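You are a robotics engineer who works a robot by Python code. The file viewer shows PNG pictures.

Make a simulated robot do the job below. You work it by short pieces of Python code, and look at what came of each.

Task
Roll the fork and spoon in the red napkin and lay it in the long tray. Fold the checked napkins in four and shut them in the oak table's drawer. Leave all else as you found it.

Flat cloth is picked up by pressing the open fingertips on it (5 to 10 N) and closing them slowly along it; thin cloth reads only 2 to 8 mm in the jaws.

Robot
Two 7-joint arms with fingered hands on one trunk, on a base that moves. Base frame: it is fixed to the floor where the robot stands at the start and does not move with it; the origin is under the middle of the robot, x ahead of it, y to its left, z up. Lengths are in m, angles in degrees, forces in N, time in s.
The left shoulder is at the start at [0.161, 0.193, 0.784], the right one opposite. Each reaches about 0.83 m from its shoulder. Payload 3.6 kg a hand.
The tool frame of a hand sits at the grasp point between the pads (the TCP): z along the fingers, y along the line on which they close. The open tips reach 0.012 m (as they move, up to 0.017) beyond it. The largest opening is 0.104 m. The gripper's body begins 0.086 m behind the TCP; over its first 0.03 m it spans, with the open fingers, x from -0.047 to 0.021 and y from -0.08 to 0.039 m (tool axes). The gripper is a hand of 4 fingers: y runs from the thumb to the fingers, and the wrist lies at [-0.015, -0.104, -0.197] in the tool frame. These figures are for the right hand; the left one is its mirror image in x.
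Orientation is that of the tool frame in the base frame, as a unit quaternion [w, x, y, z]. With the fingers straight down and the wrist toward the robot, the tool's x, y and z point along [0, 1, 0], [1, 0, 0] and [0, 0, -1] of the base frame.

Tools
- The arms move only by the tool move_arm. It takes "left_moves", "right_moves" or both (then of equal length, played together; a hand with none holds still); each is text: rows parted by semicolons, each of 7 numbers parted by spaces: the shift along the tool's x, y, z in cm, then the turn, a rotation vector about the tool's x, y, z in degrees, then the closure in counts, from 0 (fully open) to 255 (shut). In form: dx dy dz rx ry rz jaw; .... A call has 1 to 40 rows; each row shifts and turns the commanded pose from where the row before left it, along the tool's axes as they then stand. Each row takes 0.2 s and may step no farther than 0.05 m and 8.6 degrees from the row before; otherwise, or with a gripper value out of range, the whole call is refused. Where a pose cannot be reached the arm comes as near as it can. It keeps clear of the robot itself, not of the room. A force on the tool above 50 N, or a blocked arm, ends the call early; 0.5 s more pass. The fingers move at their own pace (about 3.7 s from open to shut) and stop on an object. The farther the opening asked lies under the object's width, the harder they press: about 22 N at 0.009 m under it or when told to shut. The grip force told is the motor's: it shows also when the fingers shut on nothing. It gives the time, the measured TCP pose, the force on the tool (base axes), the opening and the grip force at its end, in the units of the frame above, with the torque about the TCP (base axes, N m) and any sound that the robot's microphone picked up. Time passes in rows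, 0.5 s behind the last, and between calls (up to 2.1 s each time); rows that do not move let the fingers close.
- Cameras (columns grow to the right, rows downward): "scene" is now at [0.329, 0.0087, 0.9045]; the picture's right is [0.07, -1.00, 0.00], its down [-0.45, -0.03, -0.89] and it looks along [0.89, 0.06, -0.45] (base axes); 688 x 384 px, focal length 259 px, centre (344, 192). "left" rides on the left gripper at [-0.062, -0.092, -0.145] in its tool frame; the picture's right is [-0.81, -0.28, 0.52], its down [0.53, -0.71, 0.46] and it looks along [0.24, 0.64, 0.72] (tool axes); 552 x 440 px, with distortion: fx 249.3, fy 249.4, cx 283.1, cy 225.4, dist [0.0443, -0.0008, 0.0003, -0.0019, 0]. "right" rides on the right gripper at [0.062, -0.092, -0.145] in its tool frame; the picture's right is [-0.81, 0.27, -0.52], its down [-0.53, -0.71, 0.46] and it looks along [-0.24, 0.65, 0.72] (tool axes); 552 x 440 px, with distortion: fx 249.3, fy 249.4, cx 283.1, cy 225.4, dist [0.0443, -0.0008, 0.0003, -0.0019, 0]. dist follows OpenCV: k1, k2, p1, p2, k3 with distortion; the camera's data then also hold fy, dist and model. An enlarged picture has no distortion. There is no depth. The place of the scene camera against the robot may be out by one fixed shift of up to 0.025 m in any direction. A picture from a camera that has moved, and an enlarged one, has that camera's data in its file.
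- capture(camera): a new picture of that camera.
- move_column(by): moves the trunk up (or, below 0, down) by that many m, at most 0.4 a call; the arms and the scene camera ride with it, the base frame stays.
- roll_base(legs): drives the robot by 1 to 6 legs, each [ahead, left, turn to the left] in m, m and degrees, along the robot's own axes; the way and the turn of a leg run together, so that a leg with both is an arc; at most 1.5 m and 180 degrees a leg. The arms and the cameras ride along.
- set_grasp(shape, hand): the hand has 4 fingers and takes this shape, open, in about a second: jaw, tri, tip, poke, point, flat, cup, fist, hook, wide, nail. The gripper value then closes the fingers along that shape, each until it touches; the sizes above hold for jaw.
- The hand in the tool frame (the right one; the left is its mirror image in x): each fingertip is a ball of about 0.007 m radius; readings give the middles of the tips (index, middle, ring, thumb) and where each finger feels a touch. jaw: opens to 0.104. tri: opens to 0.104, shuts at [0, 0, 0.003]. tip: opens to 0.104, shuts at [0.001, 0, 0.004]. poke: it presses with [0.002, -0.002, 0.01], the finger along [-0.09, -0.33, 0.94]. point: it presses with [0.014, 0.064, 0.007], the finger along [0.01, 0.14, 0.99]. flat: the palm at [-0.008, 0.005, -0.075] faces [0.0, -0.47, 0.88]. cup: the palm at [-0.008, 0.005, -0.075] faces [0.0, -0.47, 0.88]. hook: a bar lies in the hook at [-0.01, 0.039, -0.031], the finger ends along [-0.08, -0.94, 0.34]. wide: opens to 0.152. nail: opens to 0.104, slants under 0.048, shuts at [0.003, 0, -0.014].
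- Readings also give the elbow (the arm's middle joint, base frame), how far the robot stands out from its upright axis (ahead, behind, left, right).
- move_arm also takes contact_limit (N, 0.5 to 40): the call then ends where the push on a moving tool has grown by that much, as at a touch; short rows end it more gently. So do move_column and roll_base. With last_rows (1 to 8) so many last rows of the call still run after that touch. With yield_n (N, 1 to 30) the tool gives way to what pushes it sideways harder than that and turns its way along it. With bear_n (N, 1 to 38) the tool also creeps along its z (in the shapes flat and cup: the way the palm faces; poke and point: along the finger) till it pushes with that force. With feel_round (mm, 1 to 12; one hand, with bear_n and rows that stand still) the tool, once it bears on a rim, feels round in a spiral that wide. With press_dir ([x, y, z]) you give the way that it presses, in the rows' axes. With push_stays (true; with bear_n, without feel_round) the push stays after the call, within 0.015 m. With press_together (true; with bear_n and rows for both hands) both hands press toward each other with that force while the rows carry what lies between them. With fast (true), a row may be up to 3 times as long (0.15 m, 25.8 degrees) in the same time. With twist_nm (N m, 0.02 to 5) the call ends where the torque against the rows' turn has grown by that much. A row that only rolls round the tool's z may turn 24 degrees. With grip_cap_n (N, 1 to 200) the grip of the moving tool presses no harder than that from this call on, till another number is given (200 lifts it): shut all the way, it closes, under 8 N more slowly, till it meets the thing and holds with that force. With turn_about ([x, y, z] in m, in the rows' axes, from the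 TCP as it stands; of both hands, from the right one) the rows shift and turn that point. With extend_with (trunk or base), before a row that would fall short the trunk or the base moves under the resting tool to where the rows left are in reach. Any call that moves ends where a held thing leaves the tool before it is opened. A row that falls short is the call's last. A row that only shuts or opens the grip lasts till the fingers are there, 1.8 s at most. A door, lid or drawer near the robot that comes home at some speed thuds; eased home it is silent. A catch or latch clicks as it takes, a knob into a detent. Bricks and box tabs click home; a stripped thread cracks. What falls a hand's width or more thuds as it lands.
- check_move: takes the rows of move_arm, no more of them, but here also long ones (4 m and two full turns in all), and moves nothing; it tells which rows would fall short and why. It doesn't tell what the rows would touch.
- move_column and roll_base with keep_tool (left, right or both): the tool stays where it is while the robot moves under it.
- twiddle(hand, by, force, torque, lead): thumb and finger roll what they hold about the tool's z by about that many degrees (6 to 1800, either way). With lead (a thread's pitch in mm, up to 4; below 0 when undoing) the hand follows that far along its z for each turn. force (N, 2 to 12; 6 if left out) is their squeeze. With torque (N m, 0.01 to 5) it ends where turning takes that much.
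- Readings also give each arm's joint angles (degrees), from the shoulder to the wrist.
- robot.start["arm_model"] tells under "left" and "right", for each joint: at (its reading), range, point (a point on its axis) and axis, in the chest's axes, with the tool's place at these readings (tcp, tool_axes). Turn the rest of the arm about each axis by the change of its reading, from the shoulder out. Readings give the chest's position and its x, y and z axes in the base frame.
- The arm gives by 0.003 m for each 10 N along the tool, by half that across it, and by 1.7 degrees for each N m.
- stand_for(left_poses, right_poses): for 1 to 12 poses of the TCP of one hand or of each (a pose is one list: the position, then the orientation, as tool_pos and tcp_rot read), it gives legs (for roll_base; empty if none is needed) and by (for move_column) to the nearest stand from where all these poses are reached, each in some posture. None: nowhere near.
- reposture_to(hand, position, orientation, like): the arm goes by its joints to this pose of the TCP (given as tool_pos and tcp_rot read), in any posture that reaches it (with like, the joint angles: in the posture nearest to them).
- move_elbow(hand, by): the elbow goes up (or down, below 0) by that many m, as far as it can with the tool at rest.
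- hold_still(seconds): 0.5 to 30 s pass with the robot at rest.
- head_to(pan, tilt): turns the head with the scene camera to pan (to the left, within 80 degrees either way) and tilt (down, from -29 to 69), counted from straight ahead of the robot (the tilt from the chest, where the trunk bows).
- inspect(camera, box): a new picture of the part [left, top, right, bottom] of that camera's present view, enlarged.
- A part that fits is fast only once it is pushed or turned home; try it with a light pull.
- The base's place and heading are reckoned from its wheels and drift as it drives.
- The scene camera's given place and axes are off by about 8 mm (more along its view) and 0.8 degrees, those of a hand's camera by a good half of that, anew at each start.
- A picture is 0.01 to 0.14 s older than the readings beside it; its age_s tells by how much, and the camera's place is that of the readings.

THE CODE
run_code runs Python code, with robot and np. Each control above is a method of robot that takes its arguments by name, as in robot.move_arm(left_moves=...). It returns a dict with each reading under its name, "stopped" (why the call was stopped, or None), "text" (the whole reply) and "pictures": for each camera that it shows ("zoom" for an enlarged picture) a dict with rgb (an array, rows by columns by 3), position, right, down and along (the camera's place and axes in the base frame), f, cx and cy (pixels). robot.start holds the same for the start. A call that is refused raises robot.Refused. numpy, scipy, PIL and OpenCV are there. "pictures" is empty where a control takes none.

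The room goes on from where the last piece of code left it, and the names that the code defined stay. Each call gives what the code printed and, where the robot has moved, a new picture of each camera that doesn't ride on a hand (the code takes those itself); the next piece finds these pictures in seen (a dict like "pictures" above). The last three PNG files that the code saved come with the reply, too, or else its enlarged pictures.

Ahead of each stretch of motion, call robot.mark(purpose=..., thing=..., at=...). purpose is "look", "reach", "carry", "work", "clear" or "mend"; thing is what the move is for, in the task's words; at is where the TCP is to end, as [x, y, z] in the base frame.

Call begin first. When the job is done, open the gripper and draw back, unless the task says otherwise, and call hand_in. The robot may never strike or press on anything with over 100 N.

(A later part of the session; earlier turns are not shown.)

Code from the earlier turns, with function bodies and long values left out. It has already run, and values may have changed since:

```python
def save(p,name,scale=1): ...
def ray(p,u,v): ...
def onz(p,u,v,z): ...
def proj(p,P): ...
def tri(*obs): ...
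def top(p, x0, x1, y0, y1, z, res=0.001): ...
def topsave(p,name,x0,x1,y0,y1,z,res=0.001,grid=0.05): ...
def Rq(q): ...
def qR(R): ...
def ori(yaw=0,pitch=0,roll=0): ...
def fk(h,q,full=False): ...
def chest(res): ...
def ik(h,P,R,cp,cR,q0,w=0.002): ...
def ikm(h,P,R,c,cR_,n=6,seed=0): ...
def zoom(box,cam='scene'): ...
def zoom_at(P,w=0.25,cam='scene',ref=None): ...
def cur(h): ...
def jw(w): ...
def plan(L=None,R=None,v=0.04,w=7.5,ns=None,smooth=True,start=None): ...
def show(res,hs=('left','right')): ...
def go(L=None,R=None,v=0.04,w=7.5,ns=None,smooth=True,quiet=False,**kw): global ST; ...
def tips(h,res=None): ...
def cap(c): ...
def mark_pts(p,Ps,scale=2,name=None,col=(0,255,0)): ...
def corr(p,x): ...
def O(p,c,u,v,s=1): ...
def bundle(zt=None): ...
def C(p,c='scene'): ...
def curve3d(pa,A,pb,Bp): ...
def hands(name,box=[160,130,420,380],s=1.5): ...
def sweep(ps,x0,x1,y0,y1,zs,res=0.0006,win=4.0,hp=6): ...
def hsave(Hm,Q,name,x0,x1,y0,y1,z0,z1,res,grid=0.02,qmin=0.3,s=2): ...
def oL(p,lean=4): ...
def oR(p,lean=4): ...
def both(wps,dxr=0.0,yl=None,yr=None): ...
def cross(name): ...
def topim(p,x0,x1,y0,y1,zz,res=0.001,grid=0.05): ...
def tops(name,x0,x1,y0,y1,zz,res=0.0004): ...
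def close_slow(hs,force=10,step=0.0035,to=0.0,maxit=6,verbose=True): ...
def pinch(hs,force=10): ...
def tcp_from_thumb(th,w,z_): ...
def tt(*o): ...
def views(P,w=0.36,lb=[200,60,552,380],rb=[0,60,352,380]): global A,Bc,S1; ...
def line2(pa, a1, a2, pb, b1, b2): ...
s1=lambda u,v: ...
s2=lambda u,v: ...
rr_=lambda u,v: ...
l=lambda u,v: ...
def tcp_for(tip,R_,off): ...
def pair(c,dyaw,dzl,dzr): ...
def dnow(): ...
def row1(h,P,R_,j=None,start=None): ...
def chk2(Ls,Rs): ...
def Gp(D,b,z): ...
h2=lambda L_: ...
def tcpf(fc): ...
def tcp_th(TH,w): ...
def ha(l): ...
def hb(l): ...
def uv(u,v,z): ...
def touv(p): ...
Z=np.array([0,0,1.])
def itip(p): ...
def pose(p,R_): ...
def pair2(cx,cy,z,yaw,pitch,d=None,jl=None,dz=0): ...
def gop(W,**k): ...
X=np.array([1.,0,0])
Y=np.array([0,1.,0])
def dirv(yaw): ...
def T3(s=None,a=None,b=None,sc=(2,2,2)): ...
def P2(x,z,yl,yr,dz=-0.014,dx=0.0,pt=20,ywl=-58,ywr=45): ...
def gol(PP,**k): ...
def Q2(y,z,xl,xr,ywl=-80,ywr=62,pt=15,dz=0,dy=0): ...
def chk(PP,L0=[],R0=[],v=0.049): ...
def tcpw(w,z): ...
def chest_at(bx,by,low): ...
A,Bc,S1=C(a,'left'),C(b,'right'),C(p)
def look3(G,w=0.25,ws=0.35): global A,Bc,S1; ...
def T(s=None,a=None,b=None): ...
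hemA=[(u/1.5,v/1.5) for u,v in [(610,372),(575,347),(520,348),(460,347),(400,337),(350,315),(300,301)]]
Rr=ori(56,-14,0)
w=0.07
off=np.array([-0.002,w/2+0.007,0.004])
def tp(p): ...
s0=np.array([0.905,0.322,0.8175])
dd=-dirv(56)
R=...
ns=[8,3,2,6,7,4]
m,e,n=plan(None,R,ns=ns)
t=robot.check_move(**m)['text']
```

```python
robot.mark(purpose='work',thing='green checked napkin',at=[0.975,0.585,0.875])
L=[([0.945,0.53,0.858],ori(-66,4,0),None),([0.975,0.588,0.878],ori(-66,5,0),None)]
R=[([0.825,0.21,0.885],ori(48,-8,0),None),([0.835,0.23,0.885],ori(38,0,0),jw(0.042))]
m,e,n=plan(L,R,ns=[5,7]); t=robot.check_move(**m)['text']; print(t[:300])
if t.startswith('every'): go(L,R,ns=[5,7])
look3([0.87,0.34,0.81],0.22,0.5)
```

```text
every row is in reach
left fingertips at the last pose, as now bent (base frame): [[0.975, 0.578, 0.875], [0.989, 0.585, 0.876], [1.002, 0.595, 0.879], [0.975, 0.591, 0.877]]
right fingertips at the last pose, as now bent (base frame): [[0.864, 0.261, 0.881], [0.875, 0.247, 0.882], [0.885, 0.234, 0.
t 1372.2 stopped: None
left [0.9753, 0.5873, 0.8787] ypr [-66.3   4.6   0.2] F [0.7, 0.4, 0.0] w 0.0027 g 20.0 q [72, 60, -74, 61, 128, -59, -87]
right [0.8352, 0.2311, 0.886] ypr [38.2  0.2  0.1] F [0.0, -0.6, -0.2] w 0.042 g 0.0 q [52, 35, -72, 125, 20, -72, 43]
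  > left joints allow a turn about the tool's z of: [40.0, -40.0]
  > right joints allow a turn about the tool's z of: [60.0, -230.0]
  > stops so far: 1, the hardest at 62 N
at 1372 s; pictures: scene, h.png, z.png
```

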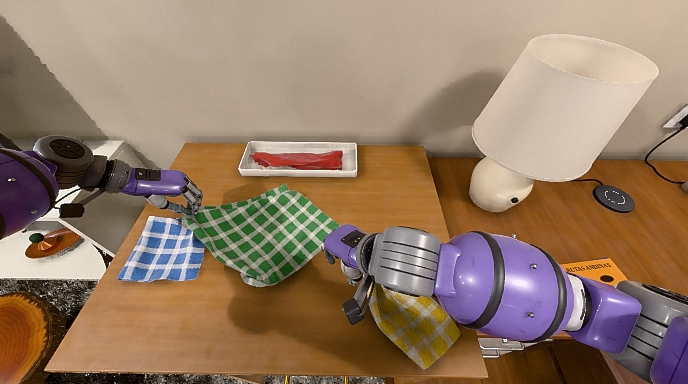

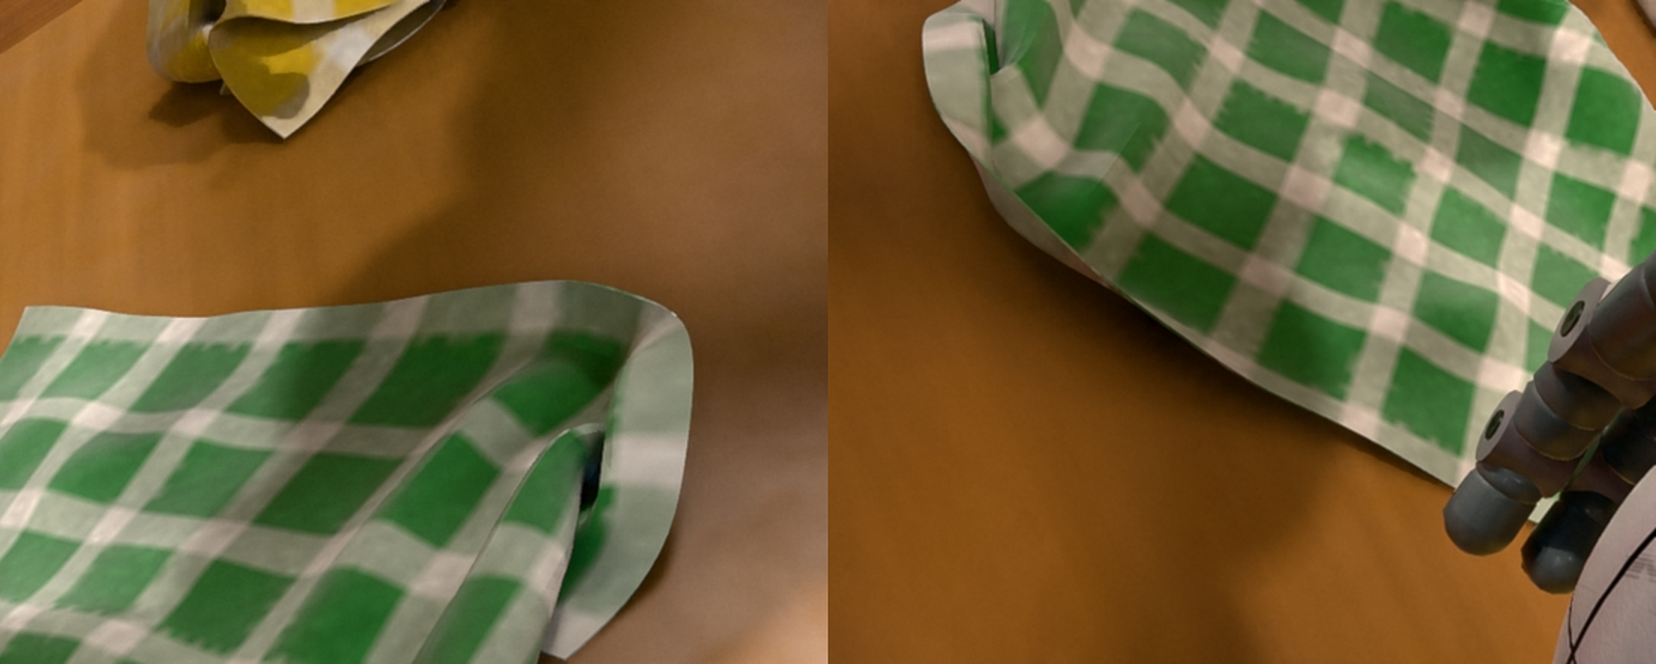

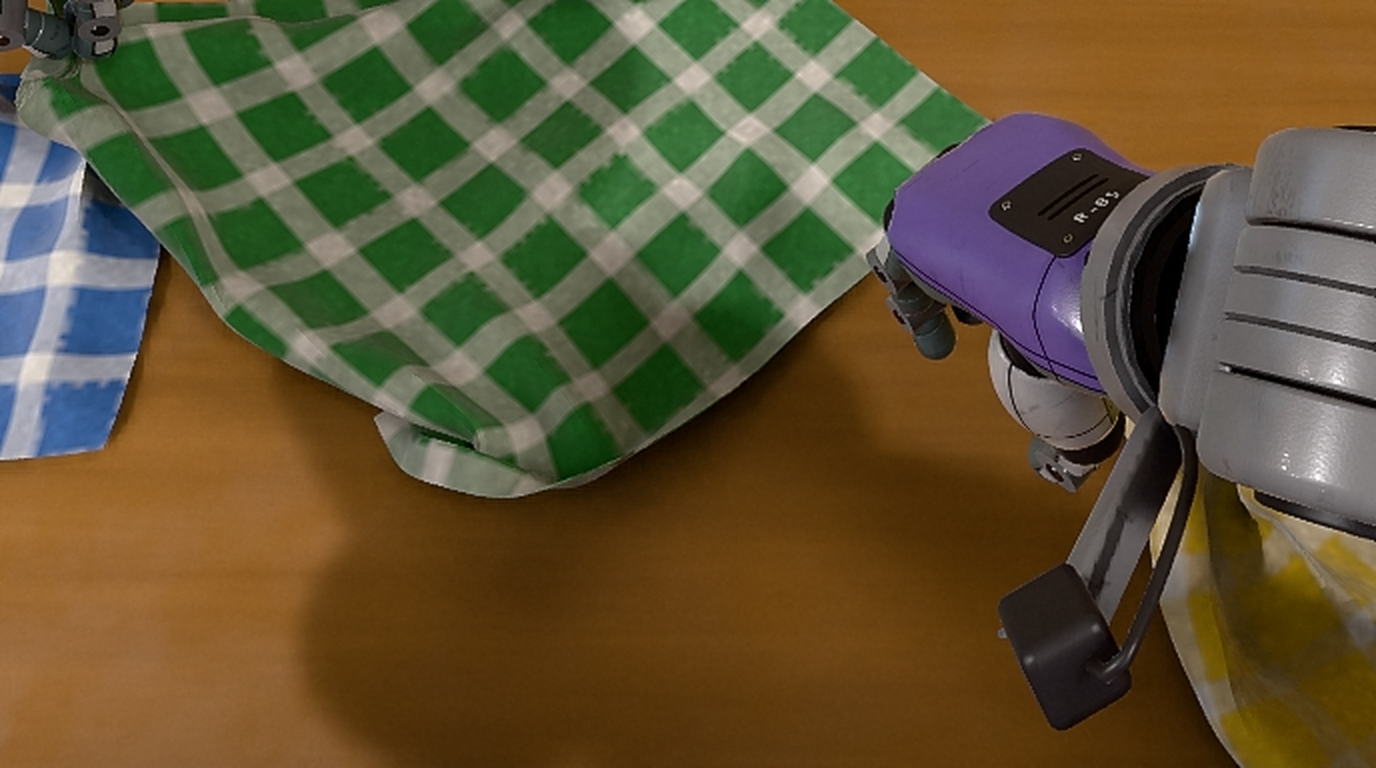

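```python
look3([0.85,0.41,0.81],0.16,0.25)
```

```text
at 1372 s; pictures: h.png, z.png
```

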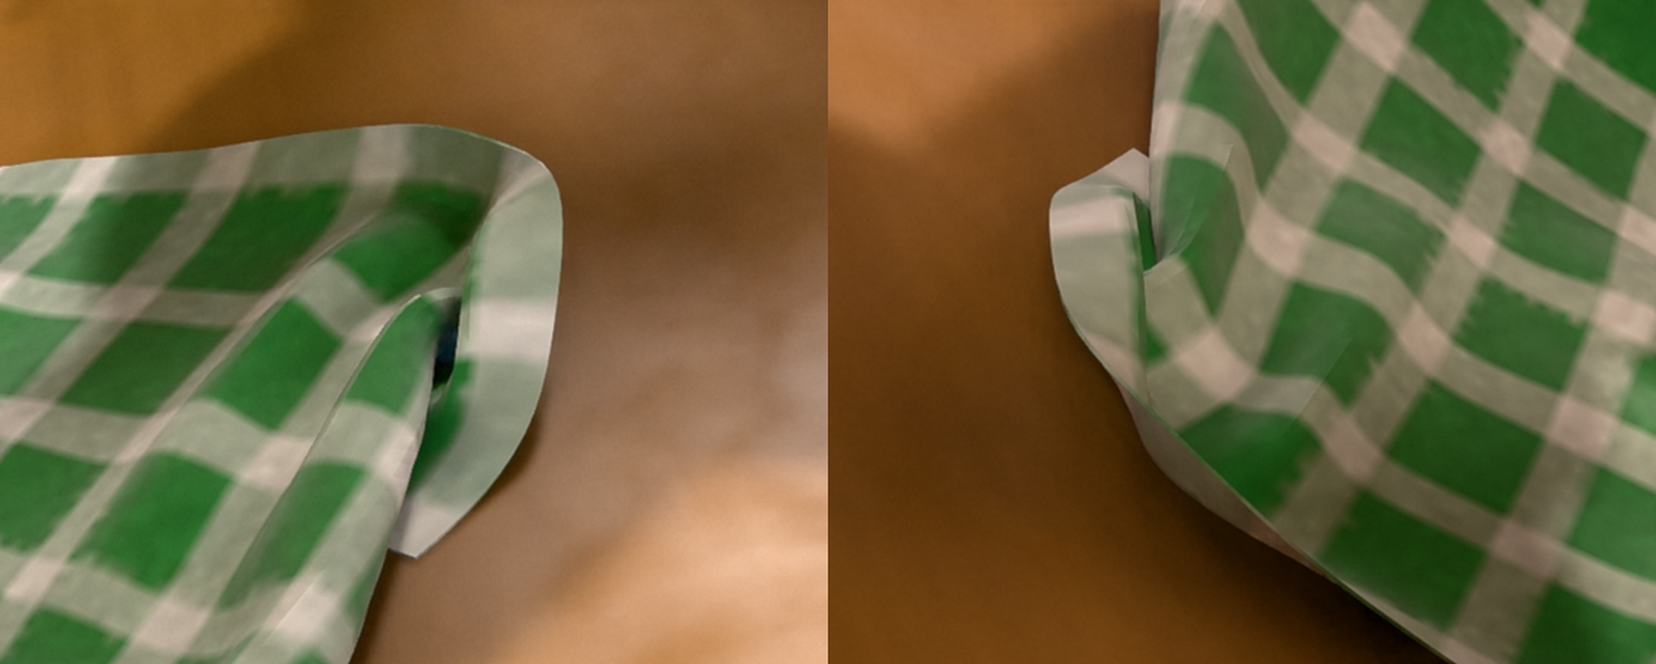

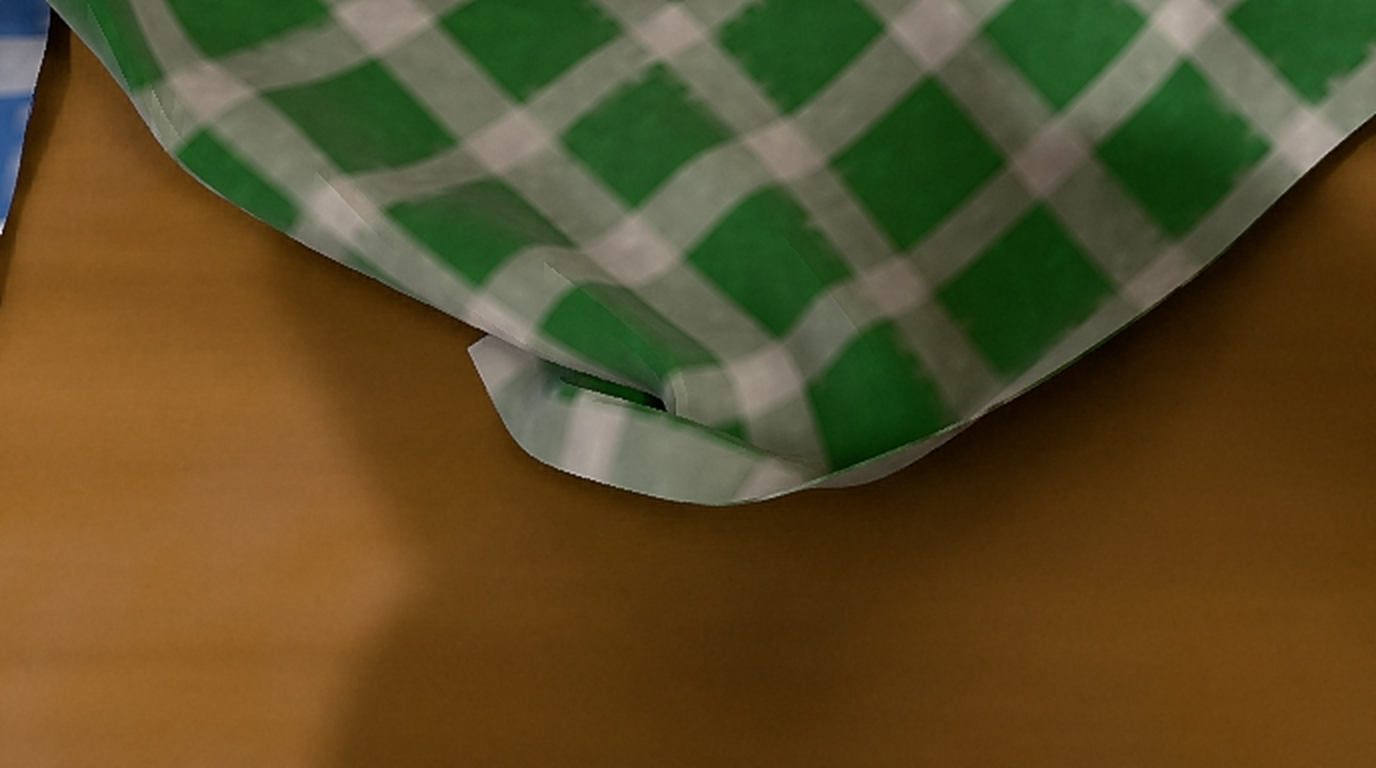

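```python
print('tip',T((468,348),(416,557),(1133,148)))
print('b',T((530,455),(520,450),(1055,195)))
print('stripe',T((585,478),(550,335),(1050,225)))
print('U',T((740,503),(535,152),(1085,343)))
print('hem fold',T((668,400),(440,290),(1160,265)))
print('hem over tip',curve3d(S1,[(490/2,333/2),(300/2,237/2),(560/2,366/2)],A,[(u/1.5,v/1.5) for u,v in [(440,330),(425,420),(405,490),(385,560),(350,660)]]))
look3([0.85,0.41,0.81],0.07,0.12)
```

```text
tip ([0.8591, 0.4636, 0.8007], [0.0002, 0.0002, 0.0002])
b ([0.8389, 0.4474, 0.8021], [0.0013, 0.001, 0.0013])
stripe ([0.831, 0.4321, 0.8113], [0.0005, 0.0004, 0.0004])
U ([0.8234, 0.398, 0.822], [0.0018, 0.0018, 0.0012])
hem fold ([0.8436, 0.4177, 0.8172], [0.0009, 0.0008, 0.0001])
hem over tip [(array([0.8496, 0.4477, 0.831 ]), [0.0, 0.0]), (array([0.8734, 0.4945, 0.8161]), [0.0006, 0.0006]), (array([0.8521, 0.4415, 0.8103]), [0.0003, 0.0003])]
at 1372 s; pictures: h.png, z.png
```

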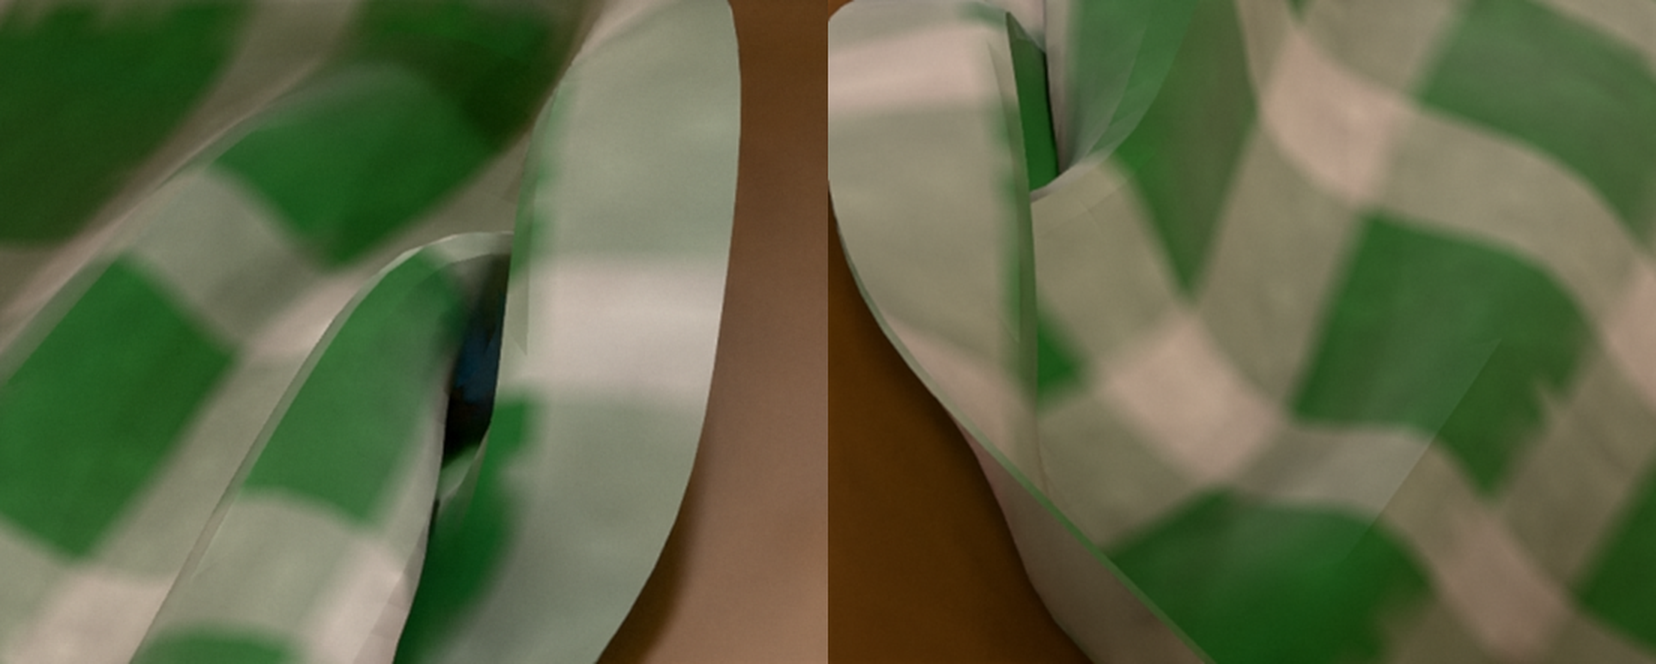

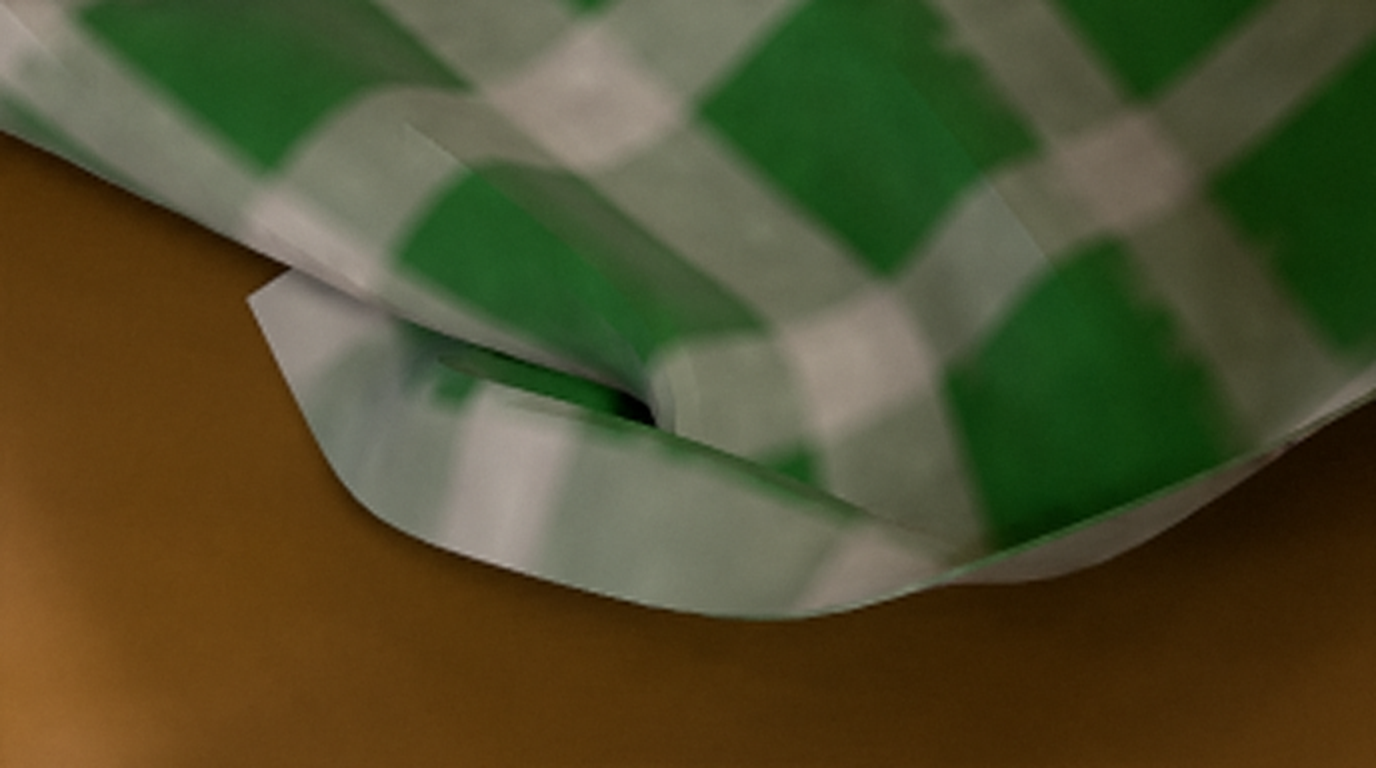

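```python
robot.mark(purpose='work',thing='green checked napkin',at=[0.85,0.36,0.825])
Rr=ori(28,18,0); w=0.06; off=np.array([0,-(w/2+0.0075),0.003])
def tp(p): return tcp_for(p,Rr,off)
s0=np.array([0.851,0.4555,0.8125])
R=[(tp(s0+Z*0.05-0.07*Y-0.01*X),Rr,jw(w)),(tp(s0+Z*0.02),Rr,None),(tp(s0),Rr,None)]
R2=[(tp(np.array([0.822,0.435,0.8085])),None,None),(tp(np.array([0.803,0.395,0.8085])),None,None),(tp(np.array([0.808,0.352,0.8085])),None,None)]
m,e,n=plan(None,R+R2,ns=[6,4,3,4,4,4]); t=robot.check_move(**m)['text']; print(t[:300])
if t.startswith('every'):
    go(None,R,ns=[6,4,3],quiet=True)
    go(None,[(None,None)],ns=[6],bear_n=3); print(tips('right'))
    look3([0.85,0.43,0.81],0.16,0.25)
```

```text
every row is in reach
right fingertips at the last pose, as now bent (base frame): [[0.859, 0.385, 0.826], [0.869, 0.371, 0.827], [0.876, 0.355, 0.831], [0.816, 0.355, 0.811]]
t 1376.7 stopped: None
right [0.8819, 0.4715, 0.8245] ypr [28.  17.6 -0.2] F [-0.5, -1.2, 3.5] w 0.0613 g 0.1 q [52, -8, -86, 76, -16, -60, 71]
  > left_mean force: [0.43, 0.66, 0.23]
  > right_mean force: [-0.24, -1.04, 2.54]
  > right joints allow a turn about the tool's z of: [30.0, -70.0]
  > stops so far: 1, the hardest at 62 N
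[[0.9109 0.4941 0.8326]
 [0.9189 0.4787 0.8315]
 [0.9272 0.4636 0.8358]
 [0.8511 0.4542 0.8102]]
at 1377 s; pictures: scene, h.png, z.png
```

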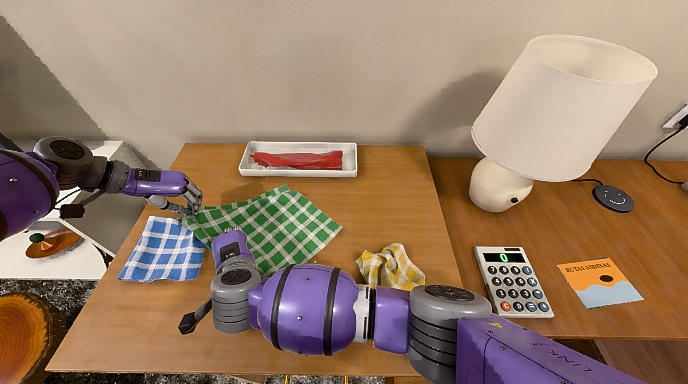

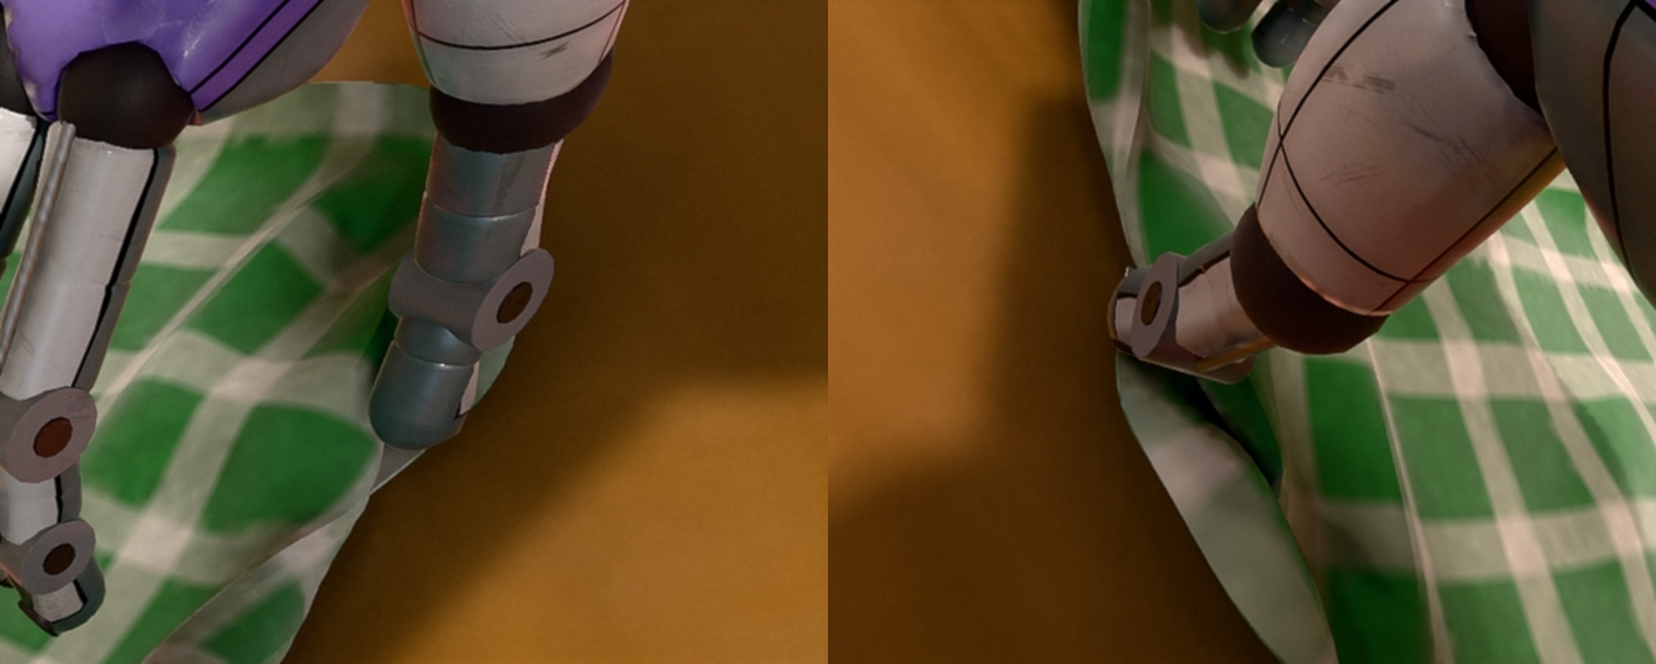

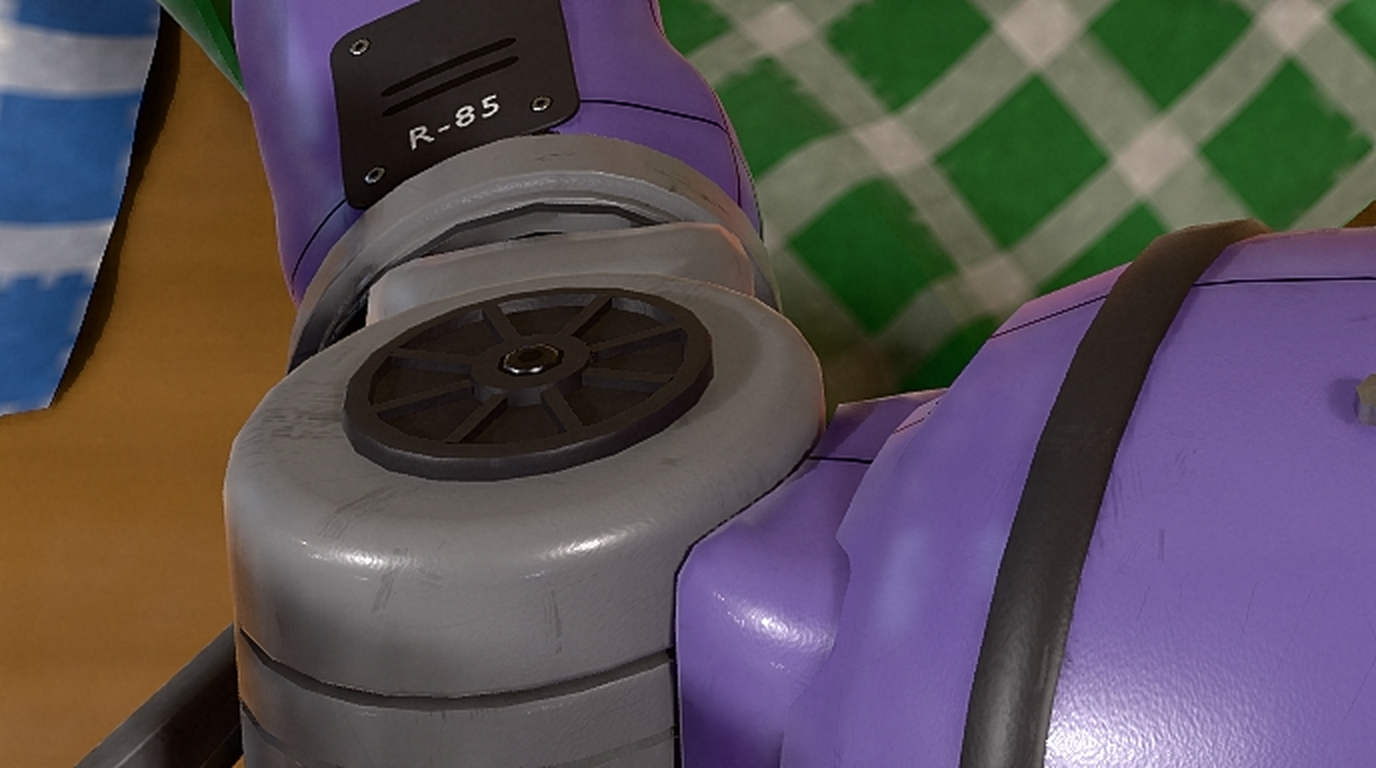

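```python
zt=tips('right')[3][2]
R2=[(tp(np.array([0.822,0.437,zt])),None,None),(tp(np.array([0.803,0.397,zt])),None,None),(tp(np.array([0.812,0.352,zt])),None,None)]
go(None,R2,ns=[5,5,5],bear_n=3); print(tips('right'))
look3([0.85,0.39,0.81],0.2,0.45)
```

```text
t 1380.2 stopped: None
right [0.8435, 0.3676, 0.8225] ypr [27.9 17.8 -0.1] F [1.5, -0.3, 2.2] w 0.0496 g 0.0 q [46, 12, -86, 101, -20, -65, 70]
  > right_touch: [-, -, -, [0.0039, -0.0365, 0.0119]]
  > right joints allow a turn about the tool's z of: [60.0, -90.0]
  > stops so far: 1, the hardest at 62 N
[[0.8709 0.3886 0.8283]
 [0.8784 0.3733 0.8283]
 [0.8869 0.3581 0.8323]
 [0.8173 0.3543 0.8096]]
at 1381 s; pictures: scene, h.png, z.png
```

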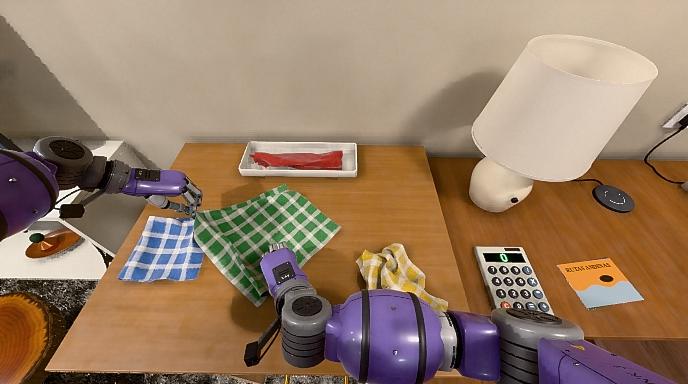

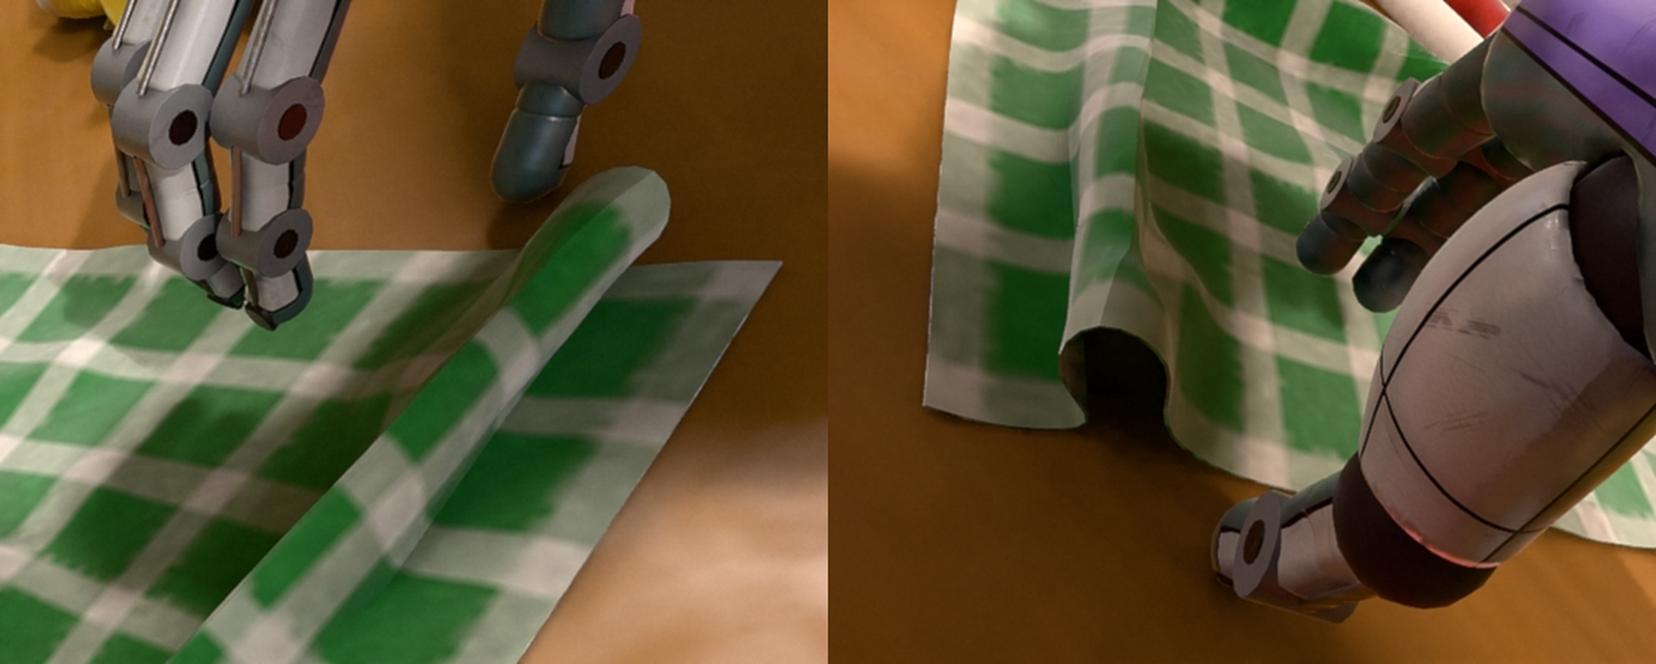

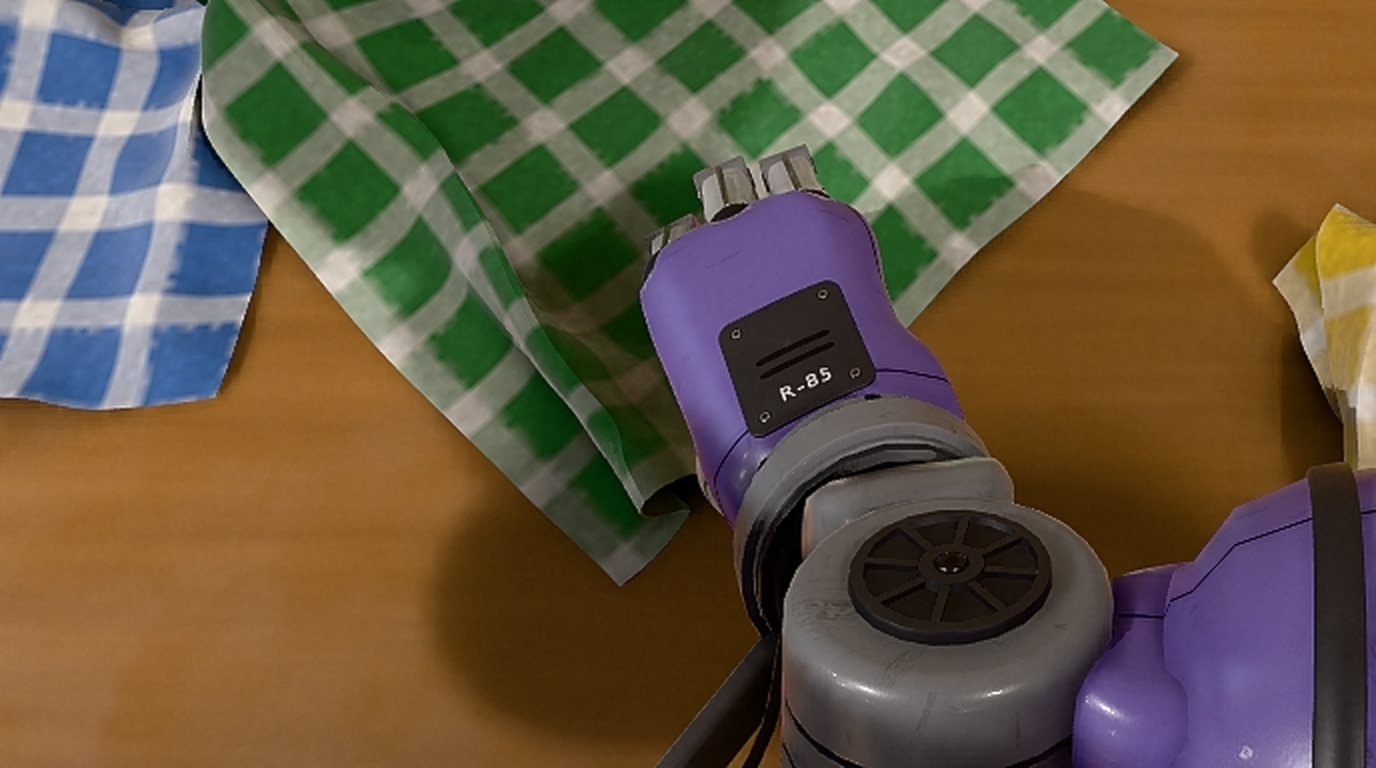

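```python
r_=T((622,585),(782,262),(923,405)); print(r_, T((470,415),(555,560),(950,150)))
tipW=np.array(r_[0]); yw=24
tr=tipW+0.034*dirv(yw)+0.004*dirv(yw-90); tr[2]=0.8165; print(tr)
robot.mark(purpose='reach',thing='green checked napkin',at=tr.tolist())
p0,_=cur('right')
R=[(p0+Z*0.028,ori(27,12,0),jw(0.05)),(tr+Z*0.03,ori(yw,2,0),jw(0.042)),(tr,ori(yw,0,0),None)]
L=[([0.968,0.578,0.875],None,None),([0.958,0.566,0.868],ori(-70,5,0),None),(None,None,None)]
m,e,n=plan(L,R,ns=[3,5,4]); t=robot.check_move(**m)['text']; print(t[:300])
if t.startswith('every'): go(L,R,ns=[3,5,4])
look3([0.82,0.41,0.81],0.16,0.45); print(tips('right'))
```

```text
([0.7869, 0.4089, 0.8007], [0.0002, 0.0001, 0.0001]) ([0.8395, 0.4698, 0.7975], [0.0036, 0.0019, 0.0039])
[0.8196 0.4191 0.8165]
every row is in reach
left fingertips at the last pose, as now bent (base frame): [[0.955, 0.56, 0.866], [0.973, 0.562, 0.866], [0.985, 0.572, 0.868], [0.961, 0.565, 0.869]]
right fingertips at the last pose, as now bent (base frame): [[0.85, 0.44, 0.812], [0.857, 0.424, 0.812], [0.865, 0.409, 0.816
t 1383.5 stopped: None
left [0.9583, 0.5656, 0.8679] ypr [-69.5   4.9   0.2] F [0.4, 0.6, 0.2] w 0.002 g 20.0 q [71, 61, -78, 66, 129, -56, -89]
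right [0.819, 0.4195, 0.8166] ypr [24.1  0.1  0.3] F [0.1, -0.5, 0.8] w 0.0414 g 0.1 q [54, -2, -88, 89, 3, -77, 69]
  > left joints allow a turn about the tool's z of: [70.0, -40.0]
  > right joints allow a turn about the tool's z of: [40.0, -130.0]
  > stops so far: 1, the hardest at 62 N
[[0.8429 0.4361 0.8131]
 [0.8493 0.4205 0.813 ]
 [0.857  0.4068 0.8171]
 [0.793  0.4079 0.8134]]
at 1384 s; pictures: scene, h.png, z.png
```

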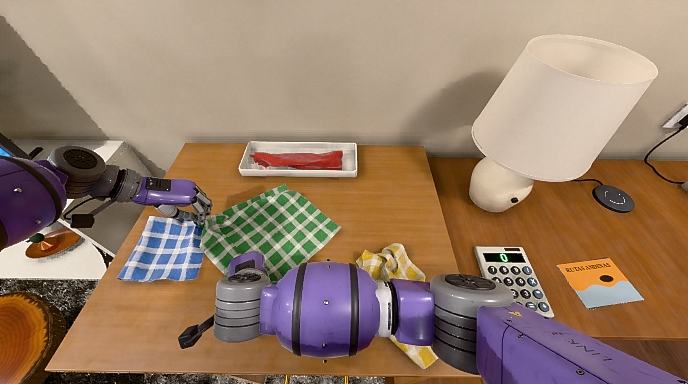

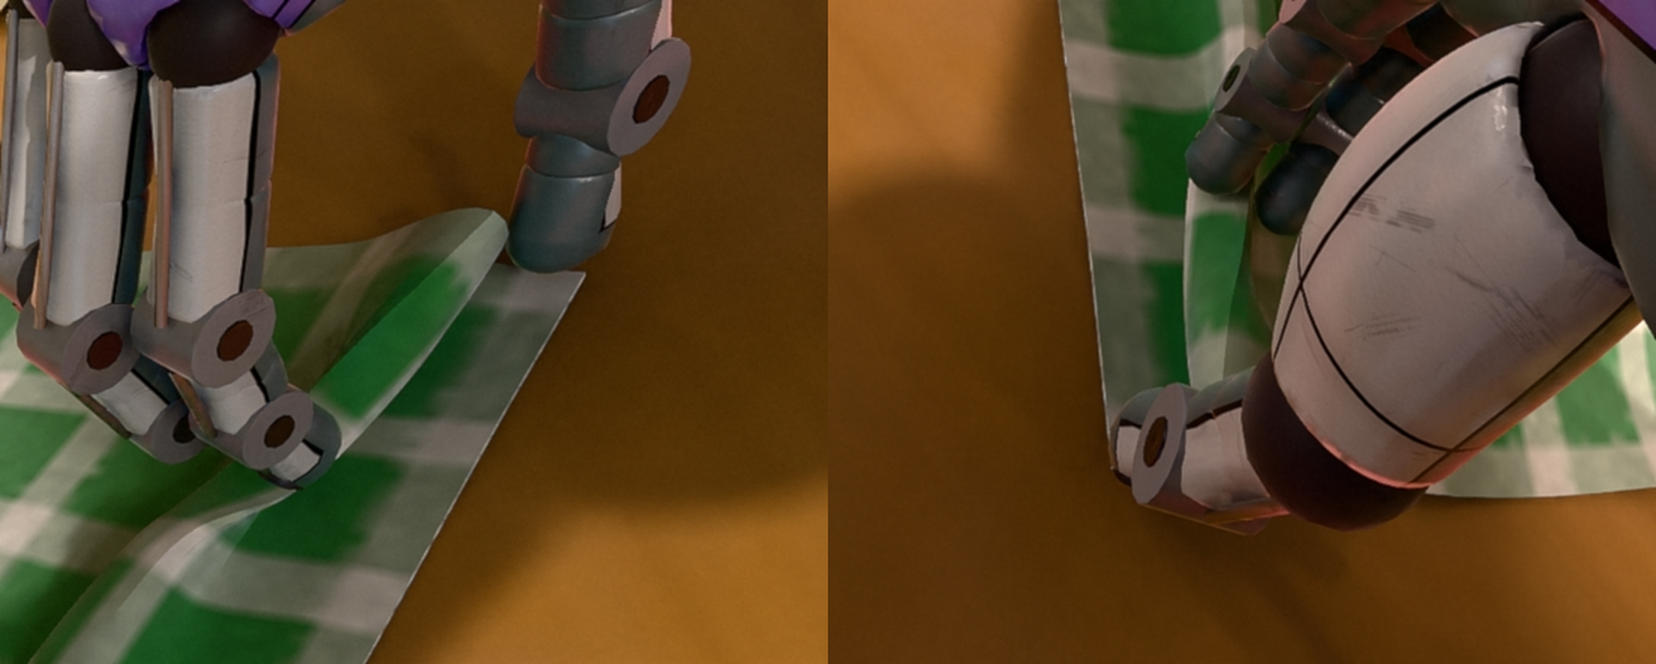

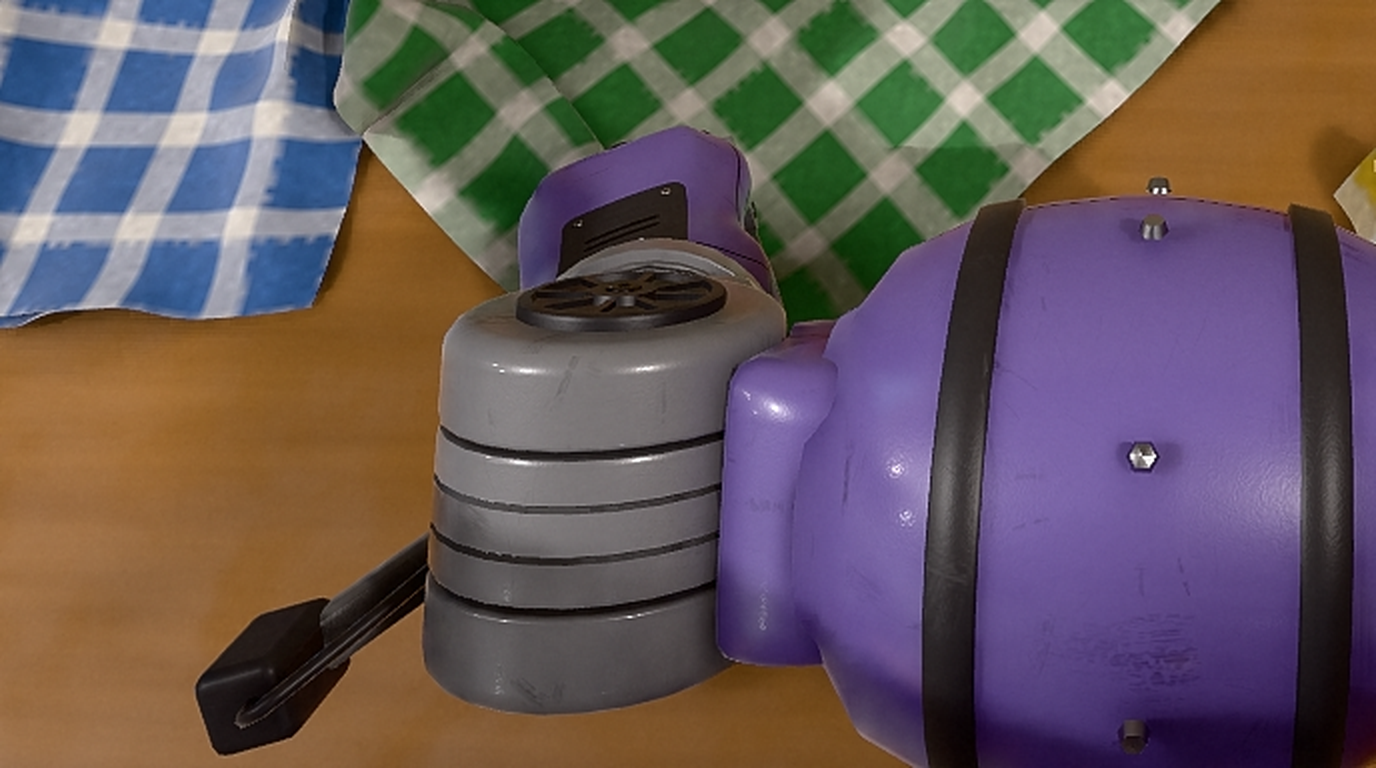

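```python
yw=43; th=np.array([0.7955,0.4085,0.0])
tr=th+0.028*dirv(yw)+Z*0.8165
R=[(cur('right')[0]+Z*0.012,ori(30,0,0),None),(tr+Z*0.008+0.008*dirv(yw+90),ori(yw,0,0),None),(tr+0.005*dirv(yw+90),None,None),(tr,None,None)]
go(None,R,ns=[2,3,2,2],quiet=True)
look3([0.82,0.41,0.81],0.16,0.45); print(tips('right'))
```

```text
[[0.8329 0.4508 0.8117]
 [0.8441 0.4381 0.8117]
 [0.8558 0.4277 0.8159]
 [0.7948 0.408  0.8125]]
at 1386 s; pictures: scene, h.png, z.png
```

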